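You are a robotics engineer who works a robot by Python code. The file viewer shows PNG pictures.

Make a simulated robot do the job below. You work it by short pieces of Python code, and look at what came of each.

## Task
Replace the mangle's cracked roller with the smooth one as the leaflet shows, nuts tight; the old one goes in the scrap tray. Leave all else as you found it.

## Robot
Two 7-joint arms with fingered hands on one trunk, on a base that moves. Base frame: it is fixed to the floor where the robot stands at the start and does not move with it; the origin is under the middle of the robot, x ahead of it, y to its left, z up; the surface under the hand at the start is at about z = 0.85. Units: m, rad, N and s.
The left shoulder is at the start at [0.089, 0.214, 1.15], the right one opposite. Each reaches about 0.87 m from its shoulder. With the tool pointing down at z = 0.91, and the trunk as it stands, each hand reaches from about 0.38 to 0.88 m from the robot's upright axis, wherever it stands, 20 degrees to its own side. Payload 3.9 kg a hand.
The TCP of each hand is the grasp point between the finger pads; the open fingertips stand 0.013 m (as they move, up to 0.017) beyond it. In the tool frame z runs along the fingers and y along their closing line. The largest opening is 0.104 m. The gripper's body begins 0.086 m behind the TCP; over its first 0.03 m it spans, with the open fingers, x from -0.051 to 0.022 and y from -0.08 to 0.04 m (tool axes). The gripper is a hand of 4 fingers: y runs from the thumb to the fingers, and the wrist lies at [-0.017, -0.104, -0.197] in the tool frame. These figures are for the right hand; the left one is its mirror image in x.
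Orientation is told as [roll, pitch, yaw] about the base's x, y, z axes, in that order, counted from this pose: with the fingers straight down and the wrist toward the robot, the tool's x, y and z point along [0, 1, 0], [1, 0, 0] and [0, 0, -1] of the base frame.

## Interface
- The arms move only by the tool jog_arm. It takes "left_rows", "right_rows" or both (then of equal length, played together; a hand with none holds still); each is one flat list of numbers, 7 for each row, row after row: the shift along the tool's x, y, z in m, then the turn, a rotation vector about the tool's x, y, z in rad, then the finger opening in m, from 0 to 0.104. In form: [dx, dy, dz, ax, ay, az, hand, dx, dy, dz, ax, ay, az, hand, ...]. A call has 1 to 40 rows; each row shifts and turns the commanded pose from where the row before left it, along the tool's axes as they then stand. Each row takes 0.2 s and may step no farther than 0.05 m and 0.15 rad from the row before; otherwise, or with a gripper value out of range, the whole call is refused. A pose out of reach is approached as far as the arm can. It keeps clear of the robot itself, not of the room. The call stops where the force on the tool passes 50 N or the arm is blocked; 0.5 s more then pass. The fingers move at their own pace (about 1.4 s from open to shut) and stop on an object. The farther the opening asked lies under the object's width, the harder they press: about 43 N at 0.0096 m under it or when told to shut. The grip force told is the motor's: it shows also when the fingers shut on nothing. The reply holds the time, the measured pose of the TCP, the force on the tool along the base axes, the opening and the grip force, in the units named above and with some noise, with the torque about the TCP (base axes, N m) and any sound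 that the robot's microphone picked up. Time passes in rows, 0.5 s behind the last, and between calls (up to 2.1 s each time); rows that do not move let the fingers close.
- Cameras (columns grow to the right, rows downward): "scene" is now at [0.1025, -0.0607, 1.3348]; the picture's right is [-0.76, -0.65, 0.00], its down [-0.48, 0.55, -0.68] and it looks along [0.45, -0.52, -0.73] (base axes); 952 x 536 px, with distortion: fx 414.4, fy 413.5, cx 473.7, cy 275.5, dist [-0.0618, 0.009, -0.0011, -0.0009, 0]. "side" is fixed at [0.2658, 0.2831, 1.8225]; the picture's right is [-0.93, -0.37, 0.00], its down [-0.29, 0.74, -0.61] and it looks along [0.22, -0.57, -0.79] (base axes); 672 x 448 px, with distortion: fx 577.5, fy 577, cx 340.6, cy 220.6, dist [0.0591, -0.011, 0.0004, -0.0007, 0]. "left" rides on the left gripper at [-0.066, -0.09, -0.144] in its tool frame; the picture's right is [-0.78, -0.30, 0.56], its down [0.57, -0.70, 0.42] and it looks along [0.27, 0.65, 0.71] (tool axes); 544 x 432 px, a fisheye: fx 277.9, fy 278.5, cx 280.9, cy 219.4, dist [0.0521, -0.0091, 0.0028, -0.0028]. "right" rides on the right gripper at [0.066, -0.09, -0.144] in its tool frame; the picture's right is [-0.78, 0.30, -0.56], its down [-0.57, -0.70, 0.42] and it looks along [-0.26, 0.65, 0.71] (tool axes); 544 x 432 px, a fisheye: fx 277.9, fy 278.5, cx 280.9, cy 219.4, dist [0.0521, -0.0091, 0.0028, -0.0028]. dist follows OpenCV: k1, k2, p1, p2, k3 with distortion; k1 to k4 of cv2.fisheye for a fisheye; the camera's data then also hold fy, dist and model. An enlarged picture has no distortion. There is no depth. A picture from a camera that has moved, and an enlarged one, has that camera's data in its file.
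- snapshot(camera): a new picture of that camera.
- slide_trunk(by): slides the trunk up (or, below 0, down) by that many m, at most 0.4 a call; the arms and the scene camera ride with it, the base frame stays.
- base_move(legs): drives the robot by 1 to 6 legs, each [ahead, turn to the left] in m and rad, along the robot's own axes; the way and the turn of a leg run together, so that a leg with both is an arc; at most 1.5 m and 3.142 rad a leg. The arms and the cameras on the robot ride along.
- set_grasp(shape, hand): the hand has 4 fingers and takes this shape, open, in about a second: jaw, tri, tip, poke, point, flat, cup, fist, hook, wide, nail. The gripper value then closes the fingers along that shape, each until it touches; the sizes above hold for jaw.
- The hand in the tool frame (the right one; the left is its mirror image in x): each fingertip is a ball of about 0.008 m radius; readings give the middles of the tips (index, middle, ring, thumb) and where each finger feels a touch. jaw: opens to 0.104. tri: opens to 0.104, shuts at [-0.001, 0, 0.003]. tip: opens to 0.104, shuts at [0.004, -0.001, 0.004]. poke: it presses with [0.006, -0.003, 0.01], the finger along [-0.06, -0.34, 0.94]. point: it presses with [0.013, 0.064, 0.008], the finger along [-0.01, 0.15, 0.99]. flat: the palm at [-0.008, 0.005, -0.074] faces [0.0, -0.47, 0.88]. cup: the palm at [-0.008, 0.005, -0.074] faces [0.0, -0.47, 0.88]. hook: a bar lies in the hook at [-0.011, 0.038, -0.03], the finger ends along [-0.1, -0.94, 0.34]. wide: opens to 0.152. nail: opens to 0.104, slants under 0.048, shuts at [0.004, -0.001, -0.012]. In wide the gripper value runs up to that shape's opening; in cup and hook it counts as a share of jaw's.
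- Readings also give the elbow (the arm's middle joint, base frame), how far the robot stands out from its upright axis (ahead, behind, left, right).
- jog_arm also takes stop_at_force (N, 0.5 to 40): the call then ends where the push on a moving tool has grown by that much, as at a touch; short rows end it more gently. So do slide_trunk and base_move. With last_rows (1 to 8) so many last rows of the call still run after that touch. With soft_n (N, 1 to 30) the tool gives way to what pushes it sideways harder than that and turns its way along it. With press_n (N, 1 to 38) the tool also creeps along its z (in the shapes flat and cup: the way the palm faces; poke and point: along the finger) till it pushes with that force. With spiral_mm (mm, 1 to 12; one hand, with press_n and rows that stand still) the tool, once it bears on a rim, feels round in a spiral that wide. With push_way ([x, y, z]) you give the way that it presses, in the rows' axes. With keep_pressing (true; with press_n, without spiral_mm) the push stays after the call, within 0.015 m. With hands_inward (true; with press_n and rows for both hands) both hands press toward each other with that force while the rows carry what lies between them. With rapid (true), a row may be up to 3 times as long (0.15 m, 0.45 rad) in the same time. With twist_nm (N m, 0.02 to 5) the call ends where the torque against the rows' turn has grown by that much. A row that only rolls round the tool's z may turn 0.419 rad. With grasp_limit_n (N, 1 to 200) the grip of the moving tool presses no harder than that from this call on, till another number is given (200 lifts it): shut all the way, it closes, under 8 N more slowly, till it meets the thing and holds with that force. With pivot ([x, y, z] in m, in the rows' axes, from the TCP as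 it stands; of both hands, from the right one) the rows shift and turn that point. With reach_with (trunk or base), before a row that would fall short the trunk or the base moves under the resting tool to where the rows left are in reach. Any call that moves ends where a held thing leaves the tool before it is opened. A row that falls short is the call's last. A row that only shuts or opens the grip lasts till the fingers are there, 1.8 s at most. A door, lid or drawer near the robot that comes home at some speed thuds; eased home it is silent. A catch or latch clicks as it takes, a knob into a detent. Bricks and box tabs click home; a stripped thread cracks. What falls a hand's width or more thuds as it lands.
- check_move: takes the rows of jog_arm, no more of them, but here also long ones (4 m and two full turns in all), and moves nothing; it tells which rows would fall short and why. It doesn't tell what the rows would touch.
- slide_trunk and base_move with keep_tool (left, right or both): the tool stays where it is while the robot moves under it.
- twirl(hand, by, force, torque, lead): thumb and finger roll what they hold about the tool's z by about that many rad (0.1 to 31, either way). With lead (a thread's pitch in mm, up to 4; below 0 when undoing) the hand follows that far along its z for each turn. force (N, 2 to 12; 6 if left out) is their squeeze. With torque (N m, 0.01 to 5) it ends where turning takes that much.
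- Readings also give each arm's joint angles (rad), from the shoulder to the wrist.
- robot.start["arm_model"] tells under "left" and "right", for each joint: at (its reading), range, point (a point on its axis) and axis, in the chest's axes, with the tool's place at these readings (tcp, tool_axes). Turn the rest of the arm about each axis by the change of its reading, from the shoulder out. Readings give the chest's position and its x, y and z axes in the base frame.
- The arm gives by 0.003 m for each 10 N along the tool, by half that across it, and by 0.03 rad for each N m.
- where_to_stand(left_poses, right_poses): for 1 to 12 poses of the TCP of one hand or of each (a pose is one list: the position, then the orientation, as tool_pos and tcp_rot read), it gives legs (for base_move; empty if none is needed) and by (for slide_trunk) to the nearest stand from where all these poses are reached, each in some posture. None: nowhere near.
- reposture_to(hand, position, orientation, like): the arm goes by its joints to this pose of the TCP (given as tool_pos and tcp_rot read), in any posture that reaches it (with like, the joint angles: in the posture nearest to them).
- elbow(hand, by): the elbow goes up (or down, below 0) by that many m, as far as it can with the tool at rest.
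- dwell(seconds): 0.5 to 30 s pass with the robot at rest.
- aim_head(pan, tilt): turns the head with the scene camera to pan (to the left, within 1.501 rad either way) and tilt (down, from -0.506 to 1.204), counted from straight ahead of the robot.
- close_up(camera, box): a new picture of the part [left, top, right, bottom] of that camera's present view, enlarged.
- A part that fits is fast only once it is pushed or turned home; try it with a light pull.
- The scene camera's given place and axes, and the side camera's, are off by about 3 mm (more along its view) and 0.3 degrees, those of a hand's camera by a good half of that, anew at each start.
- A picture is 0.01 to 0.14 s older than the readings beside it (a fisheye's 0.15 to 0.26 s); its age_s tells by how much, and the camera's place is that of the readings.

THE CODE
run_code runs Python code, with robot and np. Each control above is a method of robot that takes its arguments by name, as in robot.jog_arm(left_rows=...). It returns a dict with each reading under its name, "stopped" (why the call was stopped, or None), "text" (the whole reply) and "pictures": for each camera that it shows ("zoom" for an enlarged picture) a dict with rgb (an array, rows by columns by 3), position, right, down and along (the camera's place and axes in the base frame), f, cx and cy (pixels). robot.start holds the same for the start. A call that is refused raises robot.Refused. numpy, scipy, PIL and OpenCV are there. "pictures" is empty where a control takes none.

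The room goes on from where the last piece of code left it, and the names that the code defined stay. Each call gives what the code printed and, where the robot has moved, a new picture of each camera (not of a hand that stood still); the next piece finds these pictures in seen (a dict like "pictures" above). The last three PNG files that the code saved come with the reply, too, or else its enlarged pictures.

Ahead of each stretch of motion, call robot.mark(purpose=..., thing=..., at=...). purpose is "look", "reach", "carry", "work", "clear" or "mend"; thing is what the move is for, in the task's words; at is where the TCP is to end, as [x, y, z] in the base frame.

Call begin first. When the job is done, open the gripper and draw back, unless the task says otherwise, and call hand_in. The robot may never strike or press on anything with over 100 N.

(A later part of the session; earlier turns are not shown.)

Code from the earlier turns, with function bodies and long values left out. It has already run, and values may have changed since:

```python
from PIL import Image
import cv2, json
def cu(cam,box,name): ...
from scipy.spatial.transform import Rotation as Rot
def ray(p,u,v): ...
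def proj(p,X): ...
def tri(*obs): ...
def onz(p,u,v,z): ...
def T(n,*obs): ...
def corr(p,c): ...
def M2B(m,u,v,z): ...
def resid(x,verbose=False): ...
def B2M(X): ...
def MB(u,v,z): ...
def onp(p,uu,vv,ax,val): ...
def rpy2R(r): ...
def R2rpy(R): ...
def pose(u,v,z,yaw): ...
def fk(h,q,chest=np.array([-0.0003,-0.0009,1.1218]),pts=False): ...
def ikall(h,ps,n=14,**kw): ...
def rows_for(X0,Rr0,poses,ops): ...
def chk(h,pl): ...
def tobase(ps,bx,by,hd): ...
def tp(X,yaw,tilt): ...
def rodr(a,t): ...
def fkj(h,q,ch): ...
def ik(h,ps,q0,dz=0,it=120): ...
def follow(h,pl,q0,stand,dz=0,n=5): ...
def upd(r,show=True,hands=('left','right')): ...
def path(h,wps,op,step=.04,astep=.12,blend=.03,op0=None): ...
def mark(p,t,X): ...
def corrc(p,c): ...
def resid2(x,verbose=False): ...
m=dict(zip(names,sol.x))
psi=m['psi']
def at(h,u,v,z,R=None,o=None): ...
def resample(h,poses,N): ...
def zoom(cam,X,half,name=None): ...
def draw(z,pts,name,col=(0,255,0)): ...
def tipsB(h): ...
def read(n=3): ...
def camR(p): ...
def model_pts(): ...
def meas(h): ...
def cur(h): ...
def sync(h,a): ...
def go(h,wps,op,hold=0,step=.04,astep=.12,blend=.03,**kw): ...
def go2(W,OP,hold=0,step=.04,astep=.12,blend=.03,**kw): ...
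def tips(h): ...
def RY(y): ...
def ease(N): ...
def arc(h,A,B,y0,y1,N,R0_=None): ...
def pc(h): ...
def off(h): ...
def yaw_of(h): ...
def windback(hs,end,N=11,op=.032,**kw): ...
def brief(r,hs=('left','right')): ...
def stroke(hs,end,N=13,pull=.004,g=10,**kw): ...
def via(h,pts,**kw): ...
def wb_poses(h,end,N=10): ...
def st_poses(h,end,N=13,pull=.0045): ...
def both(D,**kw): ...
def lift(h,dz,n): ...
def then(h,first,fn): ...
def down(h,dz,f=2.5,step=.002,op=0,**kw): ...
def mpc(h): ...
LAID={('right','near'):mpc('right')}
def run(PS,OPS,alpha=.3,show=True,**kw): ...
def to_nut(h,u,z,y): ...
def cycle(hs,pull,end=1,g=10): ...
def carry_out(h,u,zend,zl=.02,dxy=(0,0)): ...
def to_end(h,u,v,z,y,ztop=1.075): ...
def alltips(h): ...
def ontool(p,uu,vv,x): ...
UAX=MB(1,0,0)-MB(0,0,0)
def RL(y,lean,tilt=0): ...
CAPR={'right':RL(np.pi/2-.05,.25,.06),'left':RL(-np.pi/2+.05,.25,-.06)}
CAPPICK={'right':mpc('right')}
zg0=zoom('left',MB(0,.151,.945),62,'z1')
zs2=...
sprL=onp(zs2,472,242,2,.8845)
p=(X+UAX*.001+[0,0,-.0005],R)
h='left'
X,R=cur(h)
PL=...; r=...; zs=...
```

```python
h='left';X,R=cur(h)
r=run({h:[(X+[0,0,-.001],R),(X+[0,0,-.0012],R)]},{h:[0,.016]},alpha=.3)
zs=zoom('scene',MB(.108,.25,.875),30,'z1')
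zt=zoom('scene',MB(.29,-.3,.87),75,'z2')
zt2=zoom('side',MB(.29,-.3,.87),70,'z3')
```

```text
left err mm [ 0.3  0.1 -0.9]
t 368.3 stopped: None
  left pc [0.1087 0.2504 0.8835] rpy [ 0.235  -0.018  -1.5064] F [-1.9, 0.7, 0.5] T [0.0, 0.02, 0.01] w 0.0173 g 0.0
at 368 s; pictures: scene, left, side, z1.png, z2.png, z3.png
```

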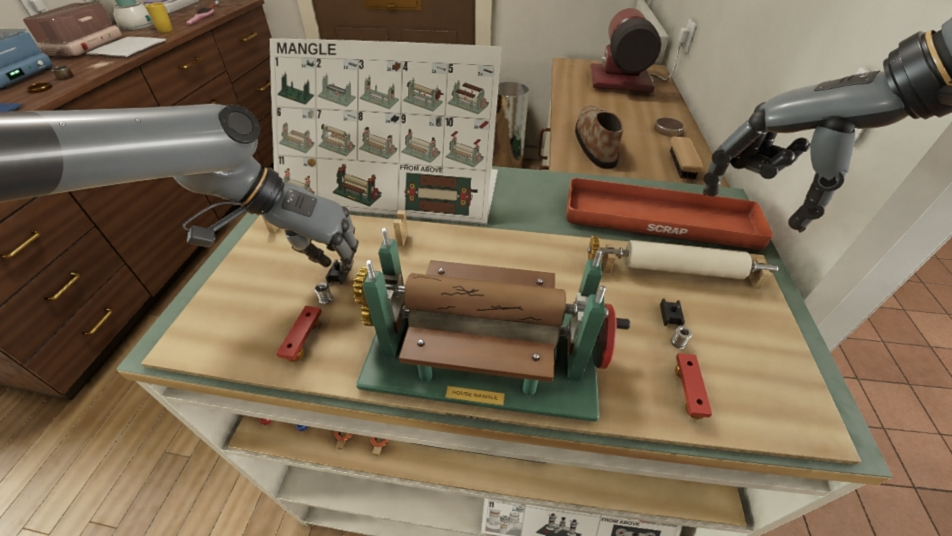

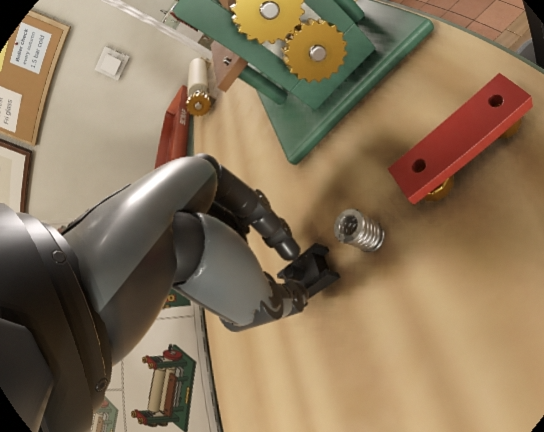

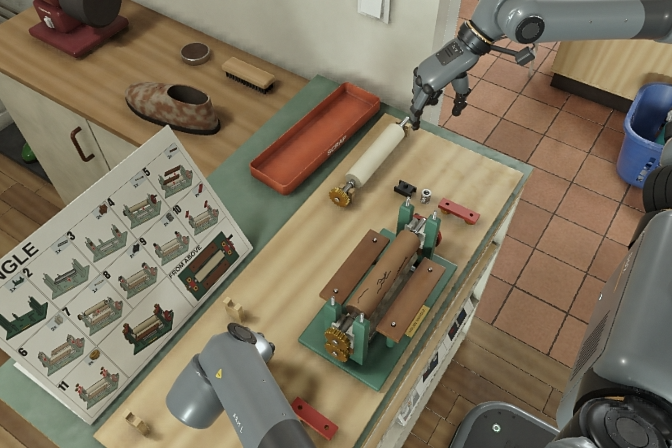

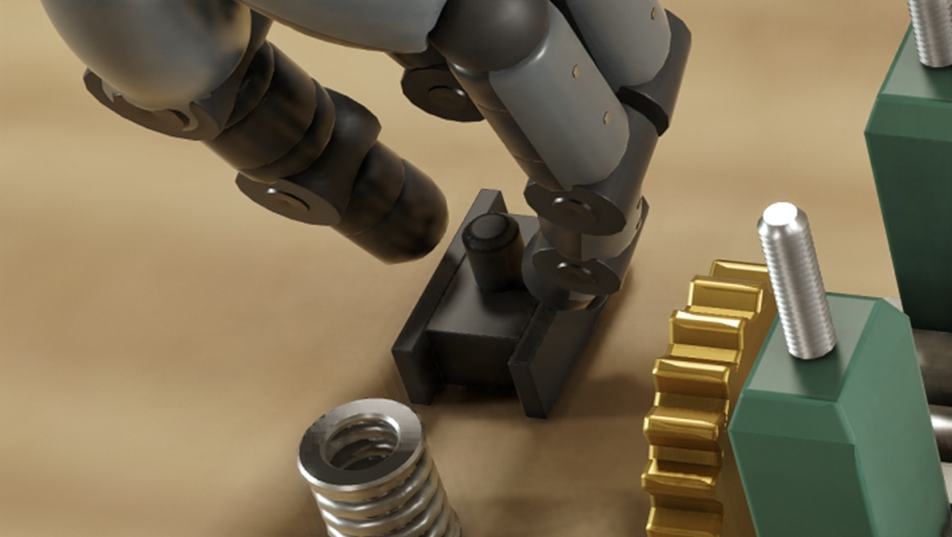

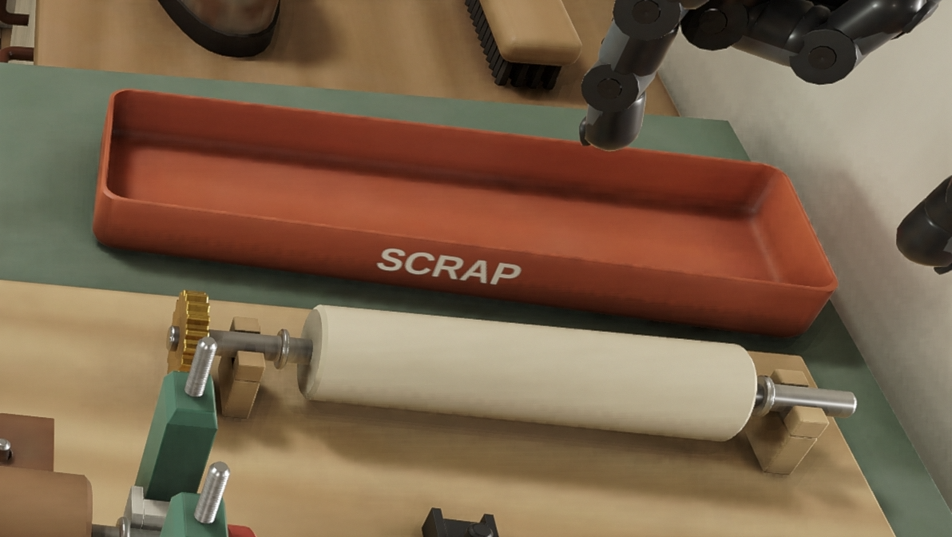

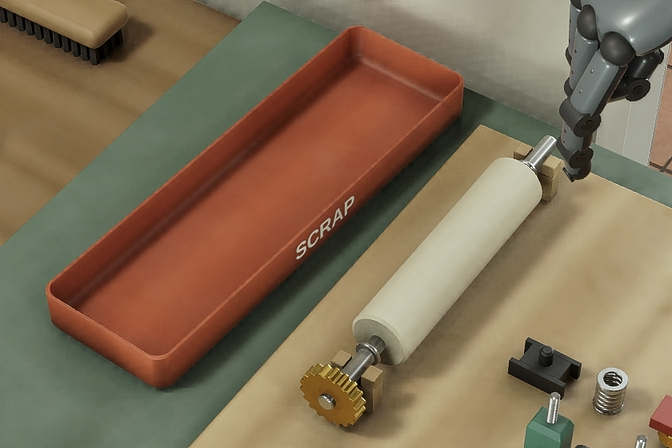

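```python
c4=[onp(zt2,*uv,2,.883) for uv in[(47,287),(160,361),(465,80),(355,25)]];print(c4)
c5=[onp(zt,*uv,2,.883) for uv in[(115,90),(100,193),(838,287),(772,163)]];print(c5)
TRAYC=np.mean(c4+c5,0);d=(c4[0]+c4[1]+c5[0]+c5[1]-c4[2]-c4[3]-c5[2]-c5[3]);TRAYY=np.arctan2(-d[0],d[1]);print(TRAYC,TRAYY)
ge=B2M(tri((zt,172,337),(zt2,327,403))[0]);fe=B2M(tri((zt,853,403),(zt2,550,140))[0]);print(ge,fe)
print('collars',B2M(tri((zt,286,347),(zt2,366,351))[0]),onp(zt,768,394,0,.197))
zo=zoom('scene',MB(0,0,.97),95,'z1')
zn1=zoom('left',MB(.197,-.15,.889),22,'z2')
zd=zoom('side',MB(0,.15,.945),25,'z3')
```

```text
[array([ 0.417 , -0.1285,  0.883 ]), array([ 0.3118, -0.1177,  0.883 ]), array([ 0.2871, -0.4701,  0.883 ]), array([ 0.3917, -0.4778,  0.883 ])]
[array([ 0.4148, -0.1239,  0.883 ]), array([ 0.3135, -0.1143,  0.883 ]), array([ 0.2894, -0.4712,  0.883 ]), array([ 0.3947, -0.4742,  0.883 ])]
[ 0.3525 -0.2972  0.883 ] -0.06684981097921762
[ 0.1961 -0.1449  0.8895] [ 0.1985 -0.4435  0.8878]
collars [ 0.2002 -0.1979  0.887 ] [ 0.197  -0.4066  0.8897]
at 368 s; pictures: z1.png, z2.png, z3.png
```

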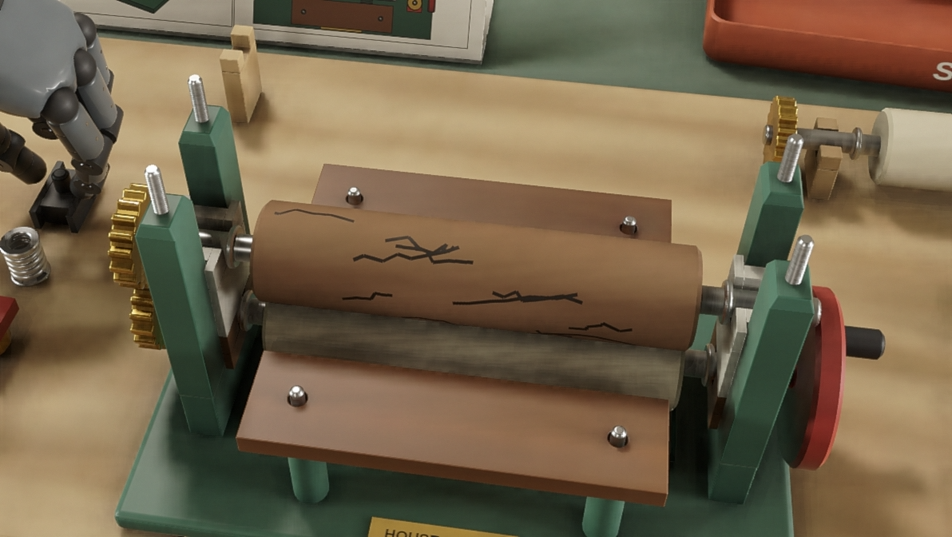

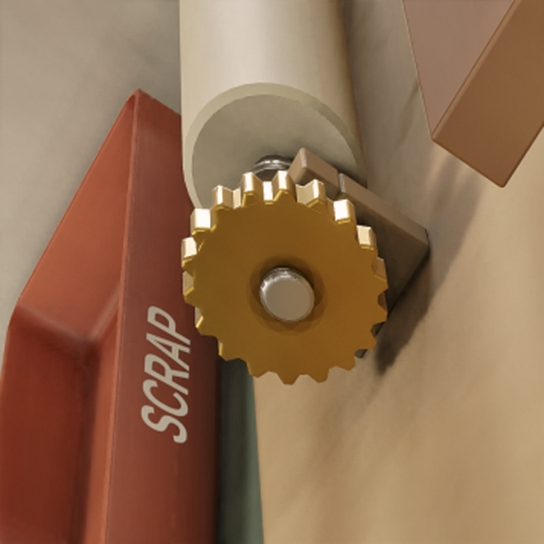

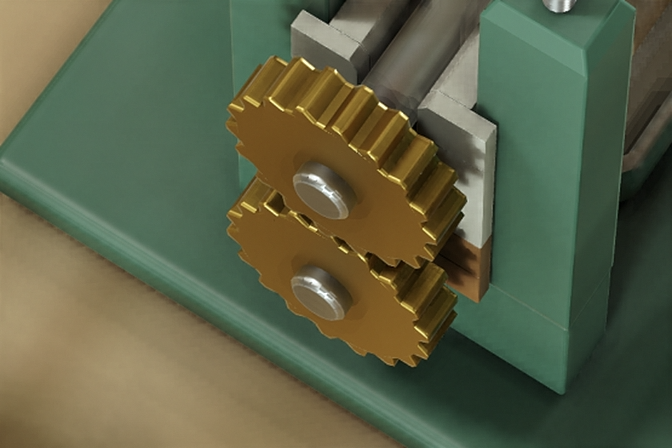

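```python
def unwarp(z,c,v,half=.03,n=400):
    g=np.linspace(-half,half,n);U,Z=np.meshgrid(g,-g)
    c_,s_=np.cos(psi),np.sin(psi);uu=c[0]+U.ravel();X=np.stack([m['cx']+c_*uu-s_*v,m['cy']+s_*uu+c_*v,c[1]+Z.ravel()],1)
    px=proj(z,X).astype(np.float32)
    return cv2.remap(z['rgb'],px[:,0].reshape(n,n),px[:,1].reshape(n,n),cv2.INTER_LINEAR)
zg2=zoom('left',MB(0.0,.151,.945),62)
ims=[unwarp(zg0,(0,.945),.1495,.055,600),unwarp(zg2,(0,.945),.1495,.055,600),unwarp(zn1,(.1965,.889),-.151,.055,600)]
for im in ims:
    cv2.line(im,(300,0),(300,600),(0,255,0),1);cv2.line(im,(0,300),(600,300),(0,255,0),1)
Image.fromarray(np.hstack(ims)).save('z1.png')
```

```text
at 368 s; pictures: z1.png
```

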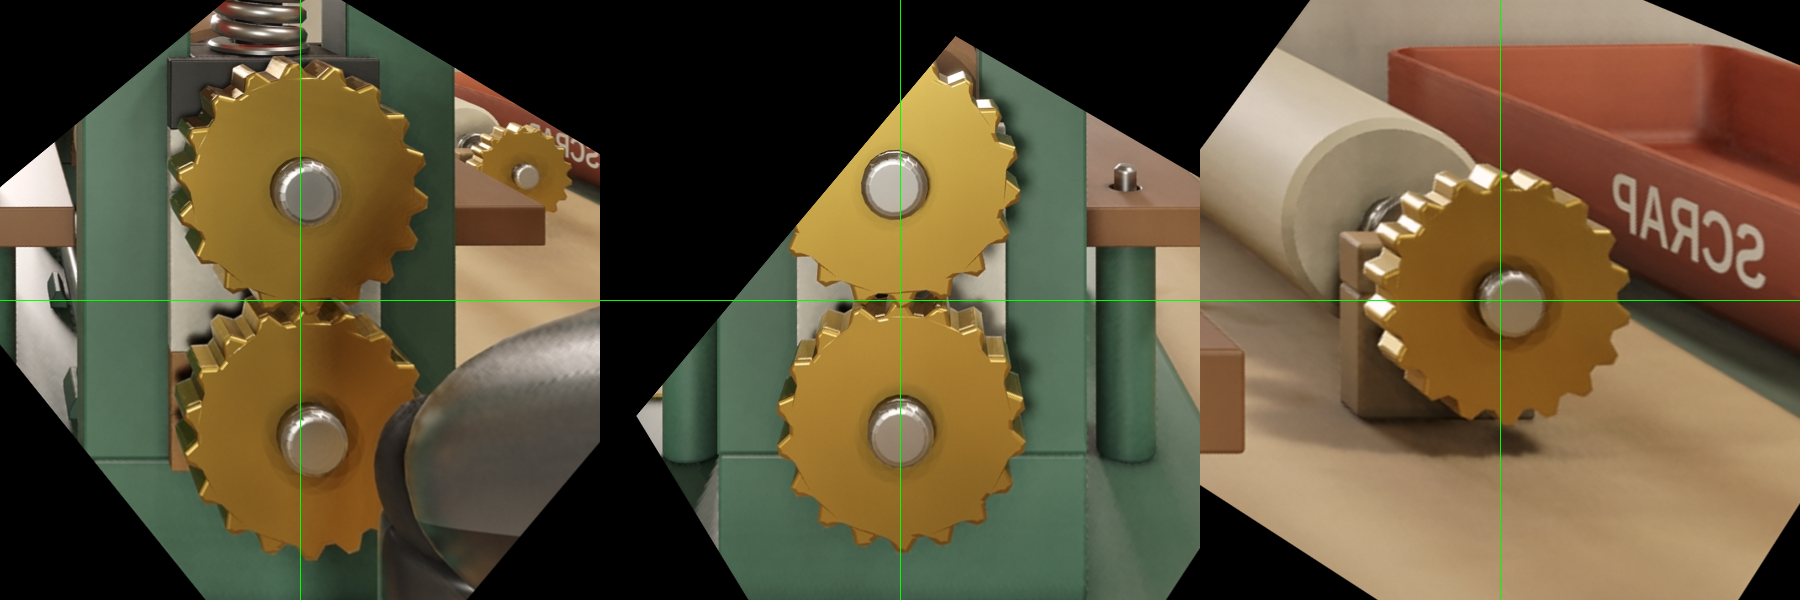

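```python
h='right';VG=.026
def tcp(u,v,z,y=0): return (MB(u,v,z),RY(y))
mark('reach','cracked roller',MB(0,VG,.9685))
r=upd(robot.set_grasp(shape='jaw',hand='right'),False);sync(h,.7)
PR=path(h,[tcp(.01,-.12,1.11,.35),tcp(0,VG,1.09),tcp(0,VG,1.02)],0,step=.04,astep=.12,blend=.04)[0]
t=PR+[tcp(0,VG,.968)]
c=robot.check_move(right_rows=rows_for(*cur(h),t,[.07]*len(t)))['text'];print(c)
if c.startswith('every'):
    r=run({h:PR+[PR[-1]]},{h:[.068]*(len(PR)+1)},alpha=.7)
    print(B2M(meas(h)[0]),[B2M(t) for t in alltips(h)],r['right_joint angles'])
```

```text
every row is in reach
right fingertips at the last pose, as now bent (base frame): [[0.453, -0.217, 0.966], [0.449, -0.239, 0.964], [0.444, -0.263, 0.968], [0.334, -0.204, 0.967]]
right err mm [-1.7  0.9  1.5]
t 373.0 stopped: None
  right pc [-0.003   0.0312  1.0185] rpy [0.     0.002  0.0036] F [0.8, -0.1, -0.7] T [0.01, 0.01, 0.0] w 0.066 g 0.1
[-0.0017  0.0269  1.0215] [array([0.04  , 0.0381, 1.0175]), array([0.0401, 0.017 , 1.0166]), array([ 0.0399, -0.0061,  1.0209]), array([-0.0441,  0.0274,  1.0202])] [2.311, 0.827, -1.829, 2.286, 1.436, -1.155, 1.995]
at 373 s; pictures: scene, right, side
```

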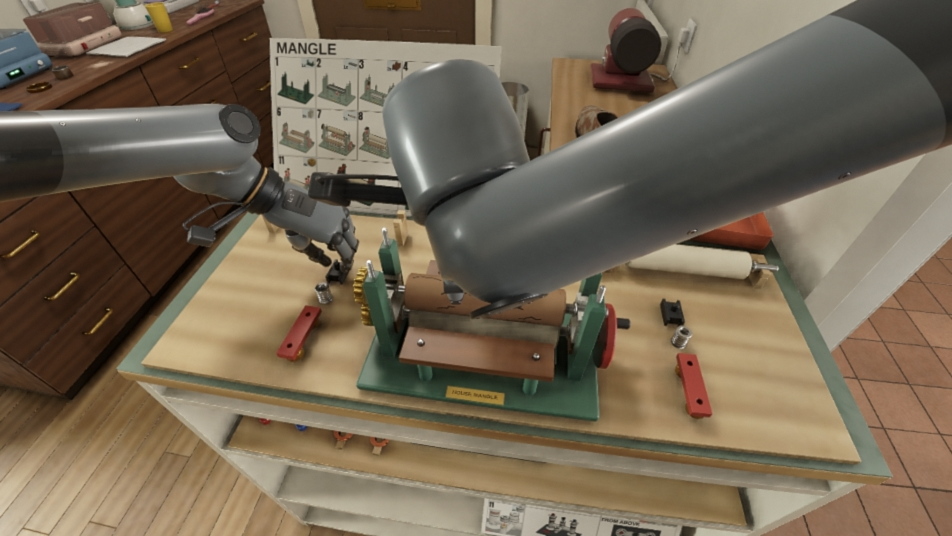

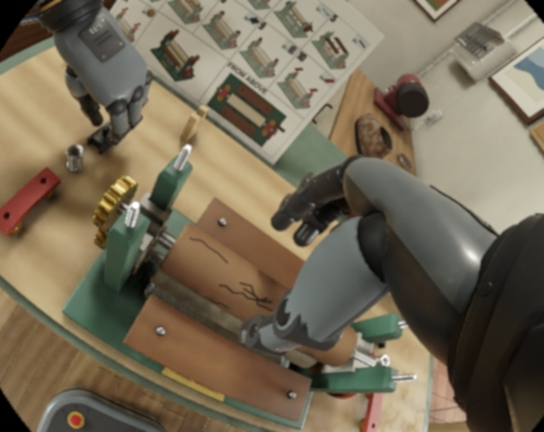

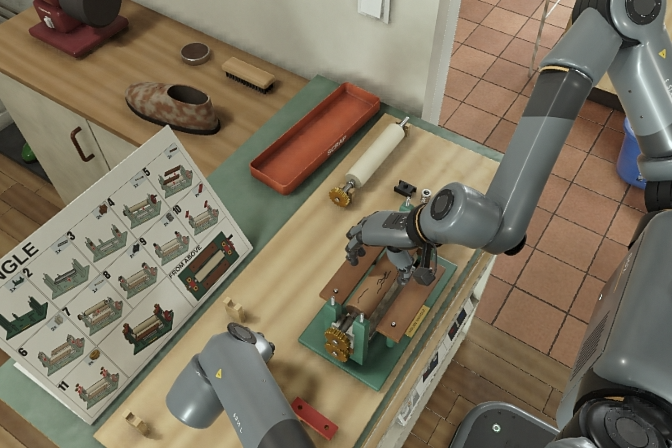

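```python
h='right'
PR=path(h,[tcp(0,VG,.9678)],0,step=.012)[0]
r=run({h:PR+[PR[-1]]},{h:[.068]*len(PR)+[0]},alpha=0,grasp_limit_n=30)
print(B2M(meas(h)[0]),[B2M(t) for t in alltips(h)],r.get('right_touch'))
ROLLPICK=meas(h)
zr=zoom('right',MB(0,.06,.97),100,'z1');zd=zoom('side',MB(0,.03,.98),45,'z2')
```

```text
right err mm [ 0.5 -0.6 -0.7]
t 376.4 stopped: None
  right pc [-0.0007  0.0297  0.9641] rpy [0.     0.002  0.0056] F [0.9, 0.5, 0.5] T [0.04, 0.05, -0.03] w 0.0341 g 29.8
[0.0005 0.0254 0.9671] [array([0.0257, 0.0348, 0.9628]), array([0.0255, 0.0145, 0.9636]), array([ 0.0264, -0.0067,  0.9671]), array([-0.0275,  0.0253,  0.9637])] [[0.0086, 0.0215, 0.0045], [-0.0112, 0.021, 0.0035], [-0.0317, 0.0202, -0.0003], [0.0006, -0.0217, 0.0033]]
at 376 s; pictures: scene, right, side, z1.png, z2.png
```

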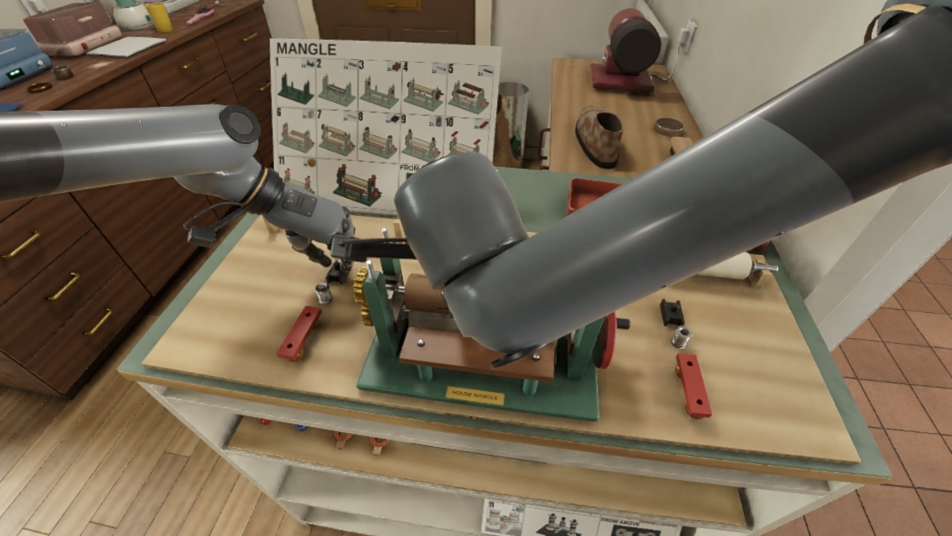

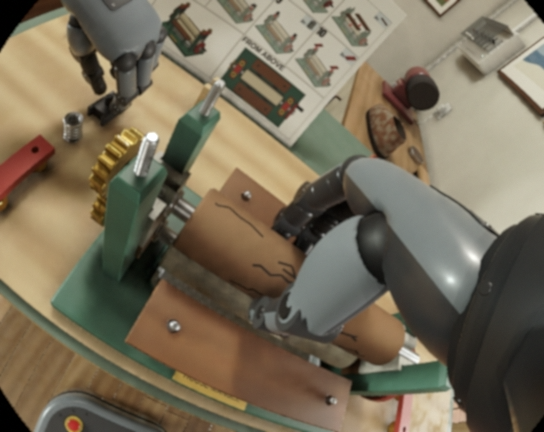

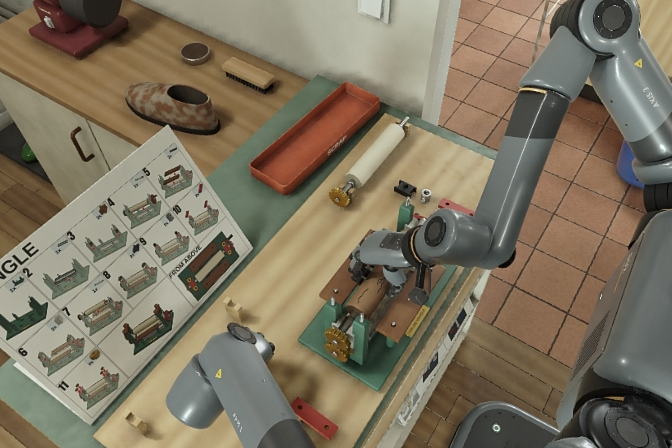

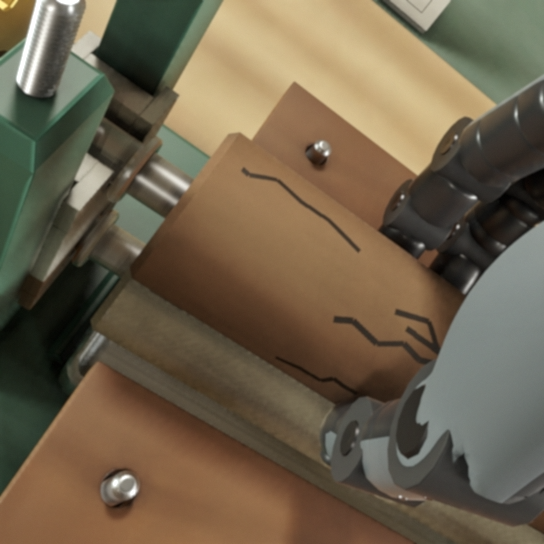

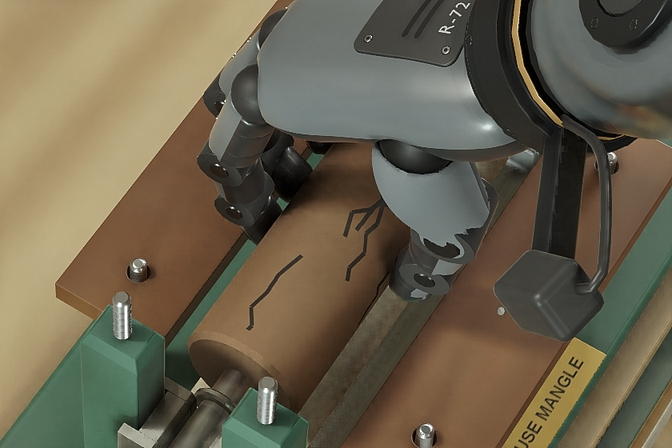

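```python
h='right';mark('carry','cracked roller',MB(TRAYC[0],TRAYC[1]+.02,.877))
r=run({h:lift(h,.03,5)+lift(h,.03,1)*2},{h:[0]*7},stop_at_force=15,alpha=0)
print(B2M(meas(h)[0]),r.get('right_touch'))
zr=zoom('right',MB(0,.09,.98),100,'z1');zd=zoom('side',MB(0,0,.98),90,'z2');zs=zoom('scene',MB(0,0,.98),100,'z3')
```

```text
right err mm [ 1.8  0.3 -0.3]
t 378.5 stopped: None
  right pc [0.0005 0.0306 0.9945] rpy [0.001  0.002  0.0046] F [-0.26, -0.29, -4.5] T [0.08, -0.01, 0.03] w 0.0321 g 30.4
[0.0018 0.0263 0.9975] [[0.0088, 0.0215, 0.0049], [-0.0107, 0.0202, 0.0045], [-0.0329, 0.0202, 0.0003], [0.0002, -0.0226, 0.0028]]
at 378 s; pictures: scene, right, side, z1.png, z2.png, z3.png
```

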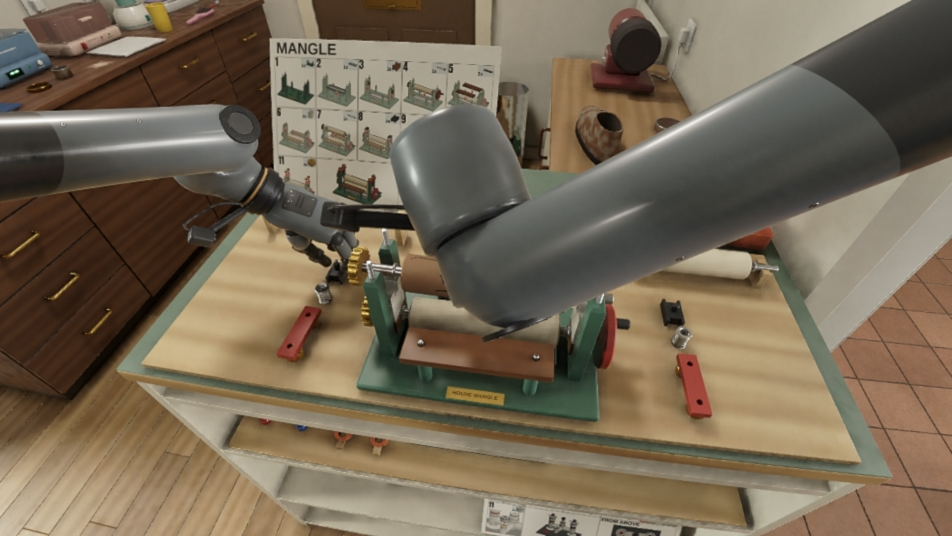

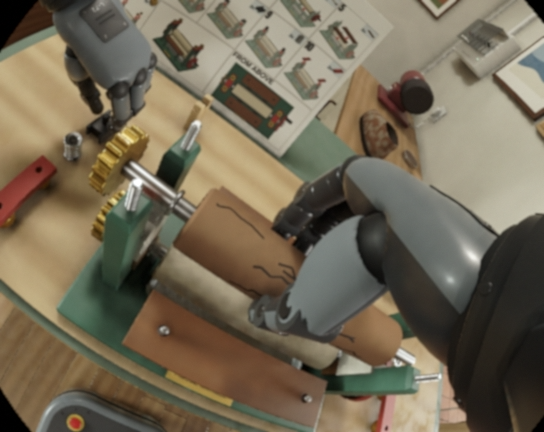

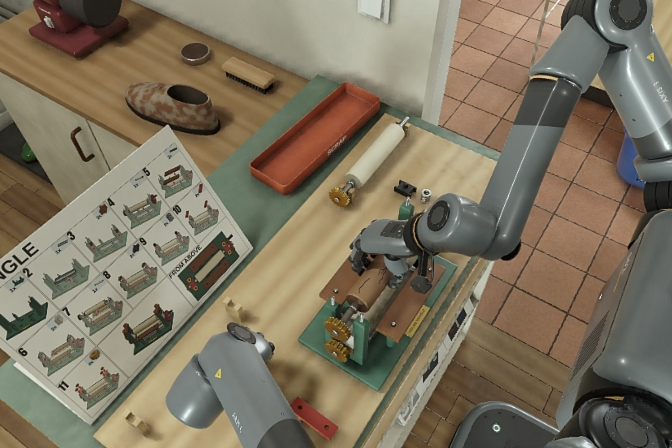

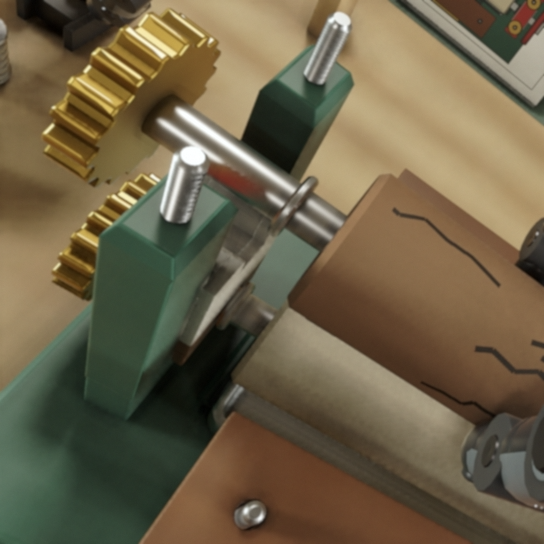

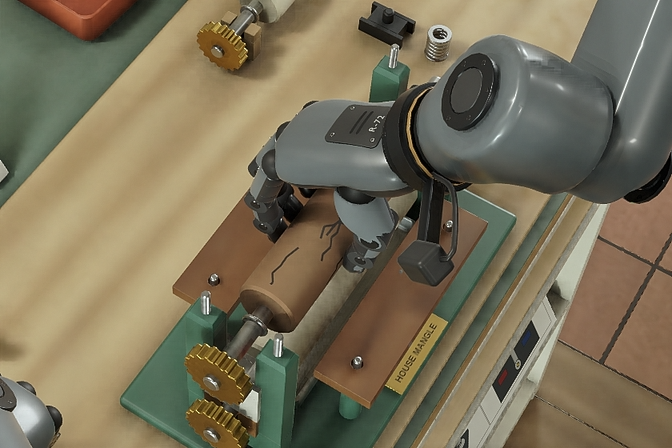

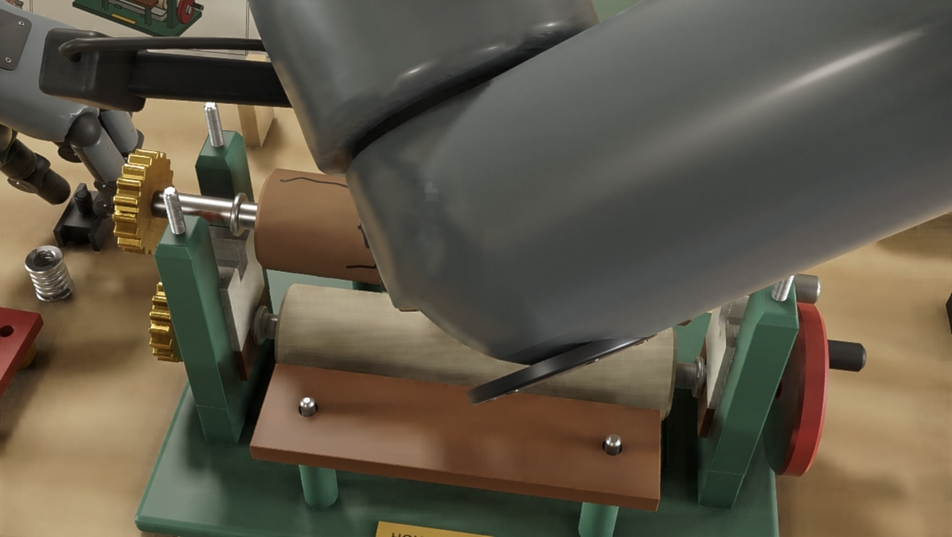

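```python
print('gear end',onp(zd,211,384,1,.1555),onp(zd,211,384,0,.001),'other end',onp(zs,817,289,0,.001),'collar',onp(zs,238,214,0,.001))
```

```text
gear end [0.0003 0.1555 1.0008] [0.001  0.1545 0.9984] other end [ 0.001  -0.1423  0.9902] collar [0.001  0.1052 0.9976]
at 378 s; pictures: none, as the robot has not moved
```

```python
h='right';sync(h,.5)
TT=(TRAYC[0]+.0013,TRAYC[1]+.0195)
PR=then(h,lift(h,.05,4),lambda:path(h,[tcp(0.001,VG,1.10),tcp(.19,-.12,1.09,TRAYY/2),tcp(*TT,1.0,TRAYY),tcp(*TT,.905,TRAYY)],0,step=.028,blend=.035)[0])
t=PR+[tcp(*TT,.872,TRAYY)]
c=robot.check_move(right_rows=rows_for(*cur(h),t,[0]*len(t)))['text'];print(c,len(PR))
if c.startswith('every'):
    r=run({h:PR+[PR[-1]]},{h:[0]*(len(PR)+1)},alpha=.6)
    print(B2M(meas(h)[0]),r['right_joint angles'])
    zt=zoom('scene',MB(.33,-.3,.89),75,'z1');zt2=zoom('side',MB(.33,-.3,.89),70,'z2')
```

```text
every row is in reach
right fingertips at the last pose, as now bent (base frame): [[0.701, -0.587, 0.868], [0.697, -0.607, 0.868], [0.691, -0.627, 0.872], [0.648, -0.581, 0.869]] 27
right err mm [ 0.5 -2.4 -0.4]
t 384.4 stopped: None
  right pc [ 0.3534 -0.2758  0.9016] rpy [ 0.003  -0.002  -0.0684] F [0.0, 0.1, -4.1] T [0.1, -0.04, 0.04] w 0.0318 g 30.2
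[ 0.3543 -0.2802  0.9046] [1.656, 0.85, -1.962, 1.1, 1.562, -0.651, 0.866]
at 384 s; pictures: scene, right, side, z1.png, z2.png
```

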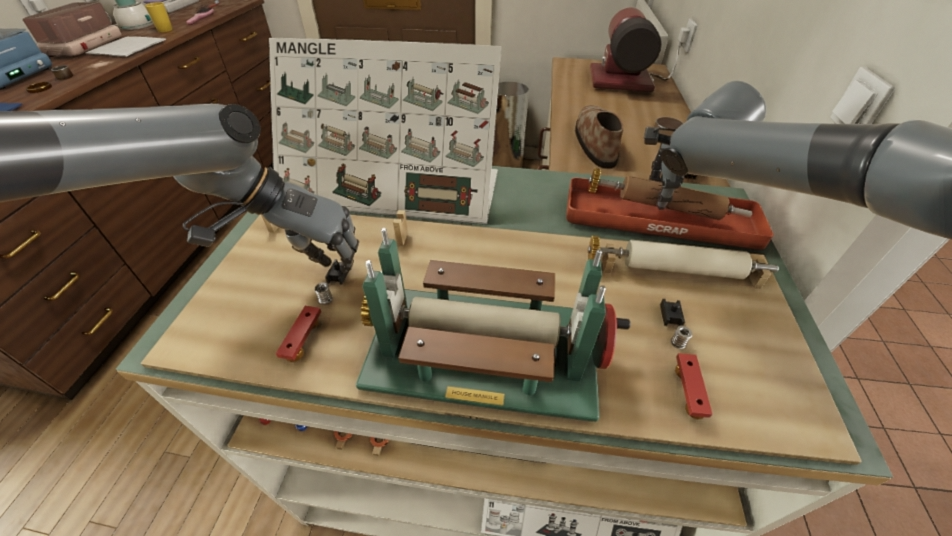

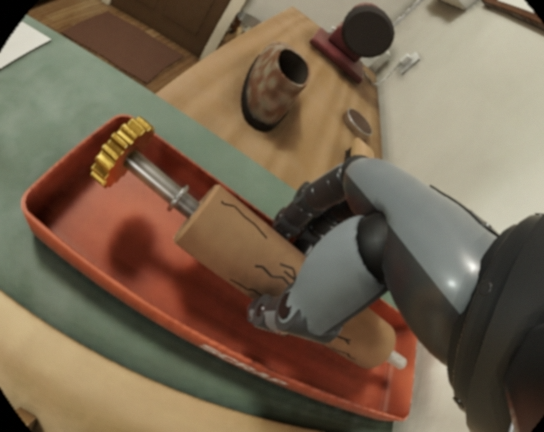

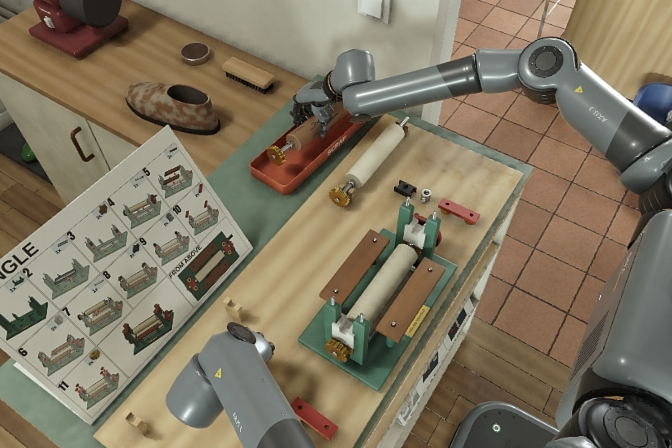

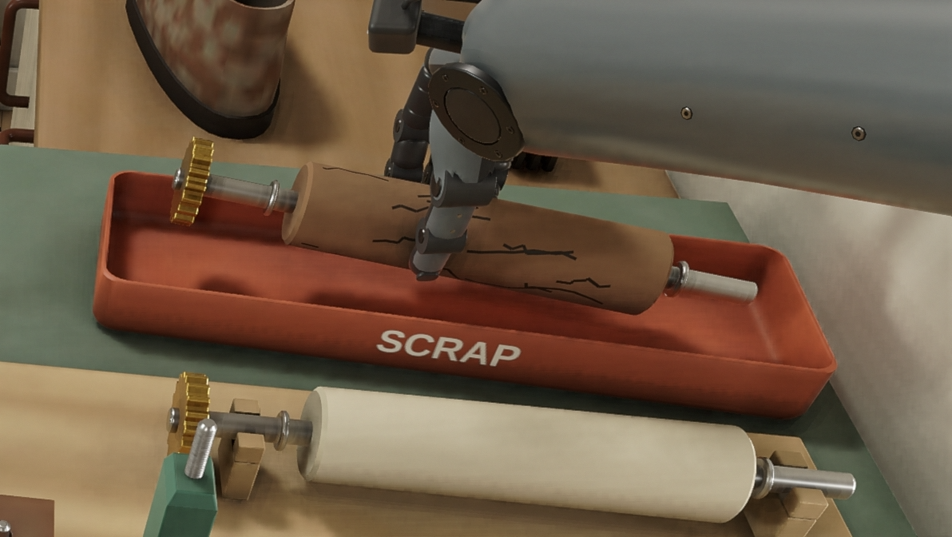

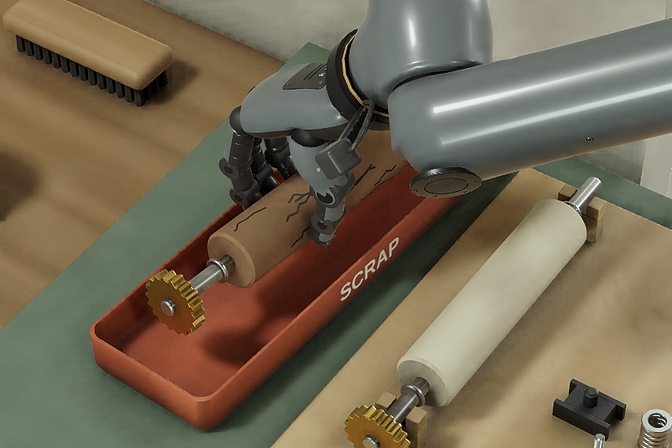

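```python
g_=B2M(tri((zt,177,182),(zt2,168,308))[0]);print(g_)
p_=onp(zt,755,291,0,.3543-.168*.067);print(p_);tl=np.arctan2(g_[2]-p_[2],g_[1]-p_[1]);print(tl)
h='right';X,R=cur(h);R2=Rot.from_rotvec(-tl*.9*UAX).as_matrix()@R
PR=path(h,[(MB(TT[0],TT[1],.888),R2),(MB(TT[0],TT[1],.866),R2)],0,step=.0035,astep=.02,blend=.002)[0]
r=run({h:PR},{h:[0]*len(PR)},stop_at_force=4.5,alpha=.3)
print(B2M(meas(h)[0]),r.get('right_touch'))
zt=zoom('scene',MB(.33,-.3,.89),75,'z1');zt2=zoom('side',MB(.33,-.3,.89),70,'z2')
```

```text
[ 0.3654 -0.1519  0.9113]
[ 0.343  -0.4477  0.8875]
0.0799997775099422
right err mm [-0.7 -1.5  0.1]
t 387.2 stopped: stopped in row 12 (right hand): the force on the tool changed by as much as was asked; the commanded pose now lies on the row's line, as far along as the tool got
  right pc [ 0.3521 -0.275   0.8732] rpy [-0.068  -0.006  -0.0664] F [-0.6, 0.1, -3.3] T [0.06, -0.06, -0.03] w 0.0315 g 30.3
[ 0.3531 -0.2792  0.8765] [[0.0083, 0.0205, 0.0044], [-0.0114, 0.0209, 0.0045], [-0.032, 0.0197, -0.0007], [0.0001, -0.0222, 0.0032]]
at 387 s; pictures: scene, right, side, z1.png, z2.png
```

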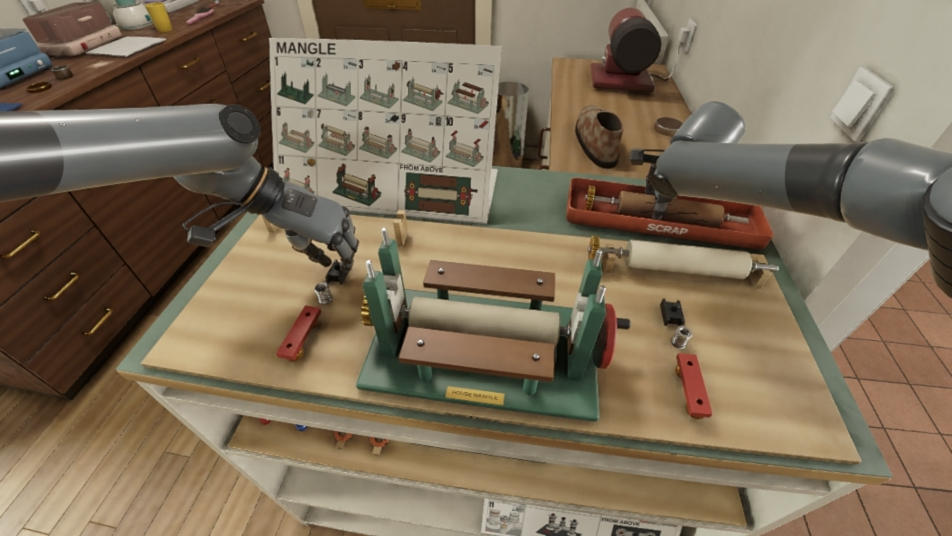

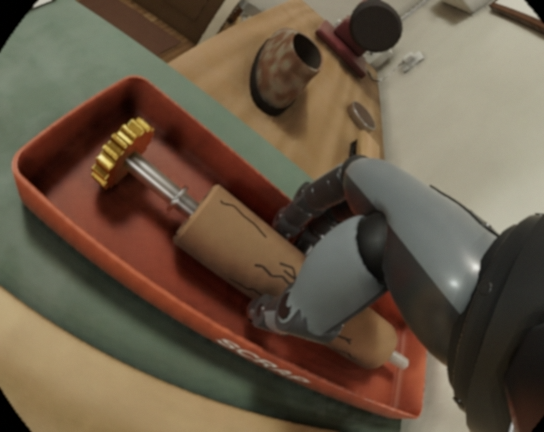

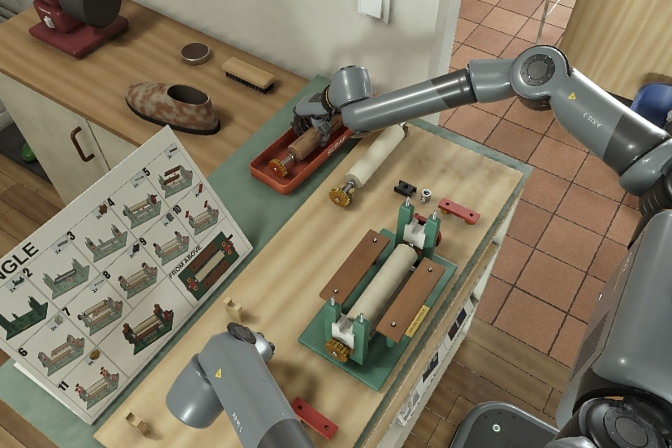

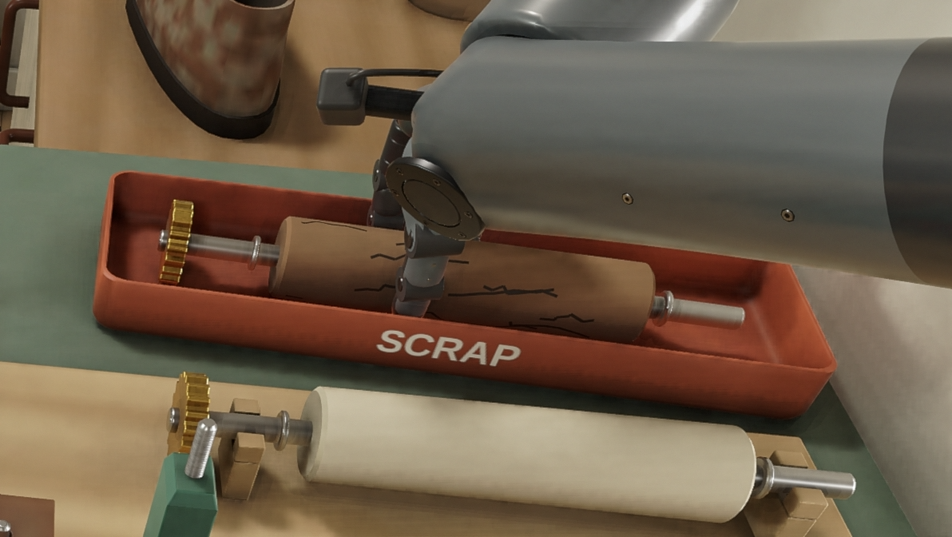

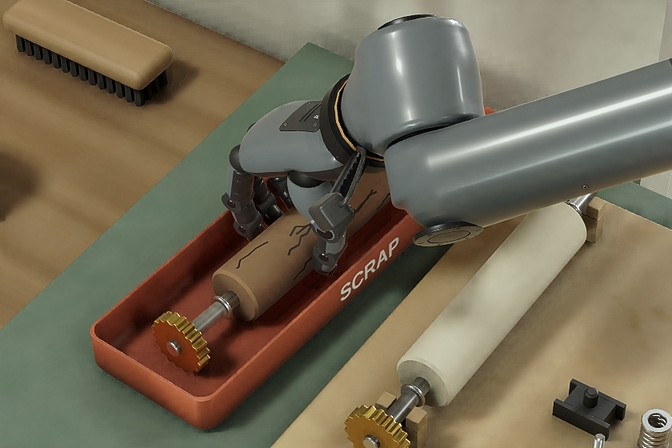

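```python
h='right';X,R=cur(h);NR=(.1973,-.2965,.008)
mark('clear','cracked roller',X+[0,0,.07])
P1=[(X+[0,0,-.001],R)]*2
r=run({h:P1},{h:[0,.054]},alpha=0,show=False)
mark('reach','smooth roller',MB(NR[0],NR[1],.8893))
X,R=cur(h)
PR=path(h,[(X+[0,0,.085],RY(TRAYY)),tcp(NR[0],NR[1],.965,NR[2]),tcp(NR[0],NR[1],.925,NR[2])],0,step=.028,blend=.03)[0]
r=run({h:PR+[PR[-1]]},{h:[.054]*3+[.068]*(len(PR)-2)},alpha=.7)
print(B2M(meas(h)[0]),[B2M(t) for t in alltips(h)])
zt2=zoom('side',MB(.29,-.3,.89),70,'z1');zr=zoom('right',MB(.197,-.22,.889),100);draw(zr,[MB(.1961,-.1449,.8895),MB(.197,-.197,.889)],'z2');
```

```text
right err mm [-0.7  1.7  0.5]
t 391.8 stopped: None
  right pc [ 0.1954 -0.2905  0.9225] rpy [-0.002  -0.001   0.0066] F [-0.9, 0.7, -0.1] T [-0.01, -0.01, -0.02] w 0.0685 g 0.1
[ 0.1966 -0.2948  0.9255] [array([ 0.239, -0.283,  0.921]), array([ 0.2389, -0.3055,  0.922 ]), array([ 0.2393, -0.3274,  0.9255]), array([ 0.1534, -0.2947,  0.9226])]
at 392 s; pictures: scene, right, side, z1.png, z2.png
```

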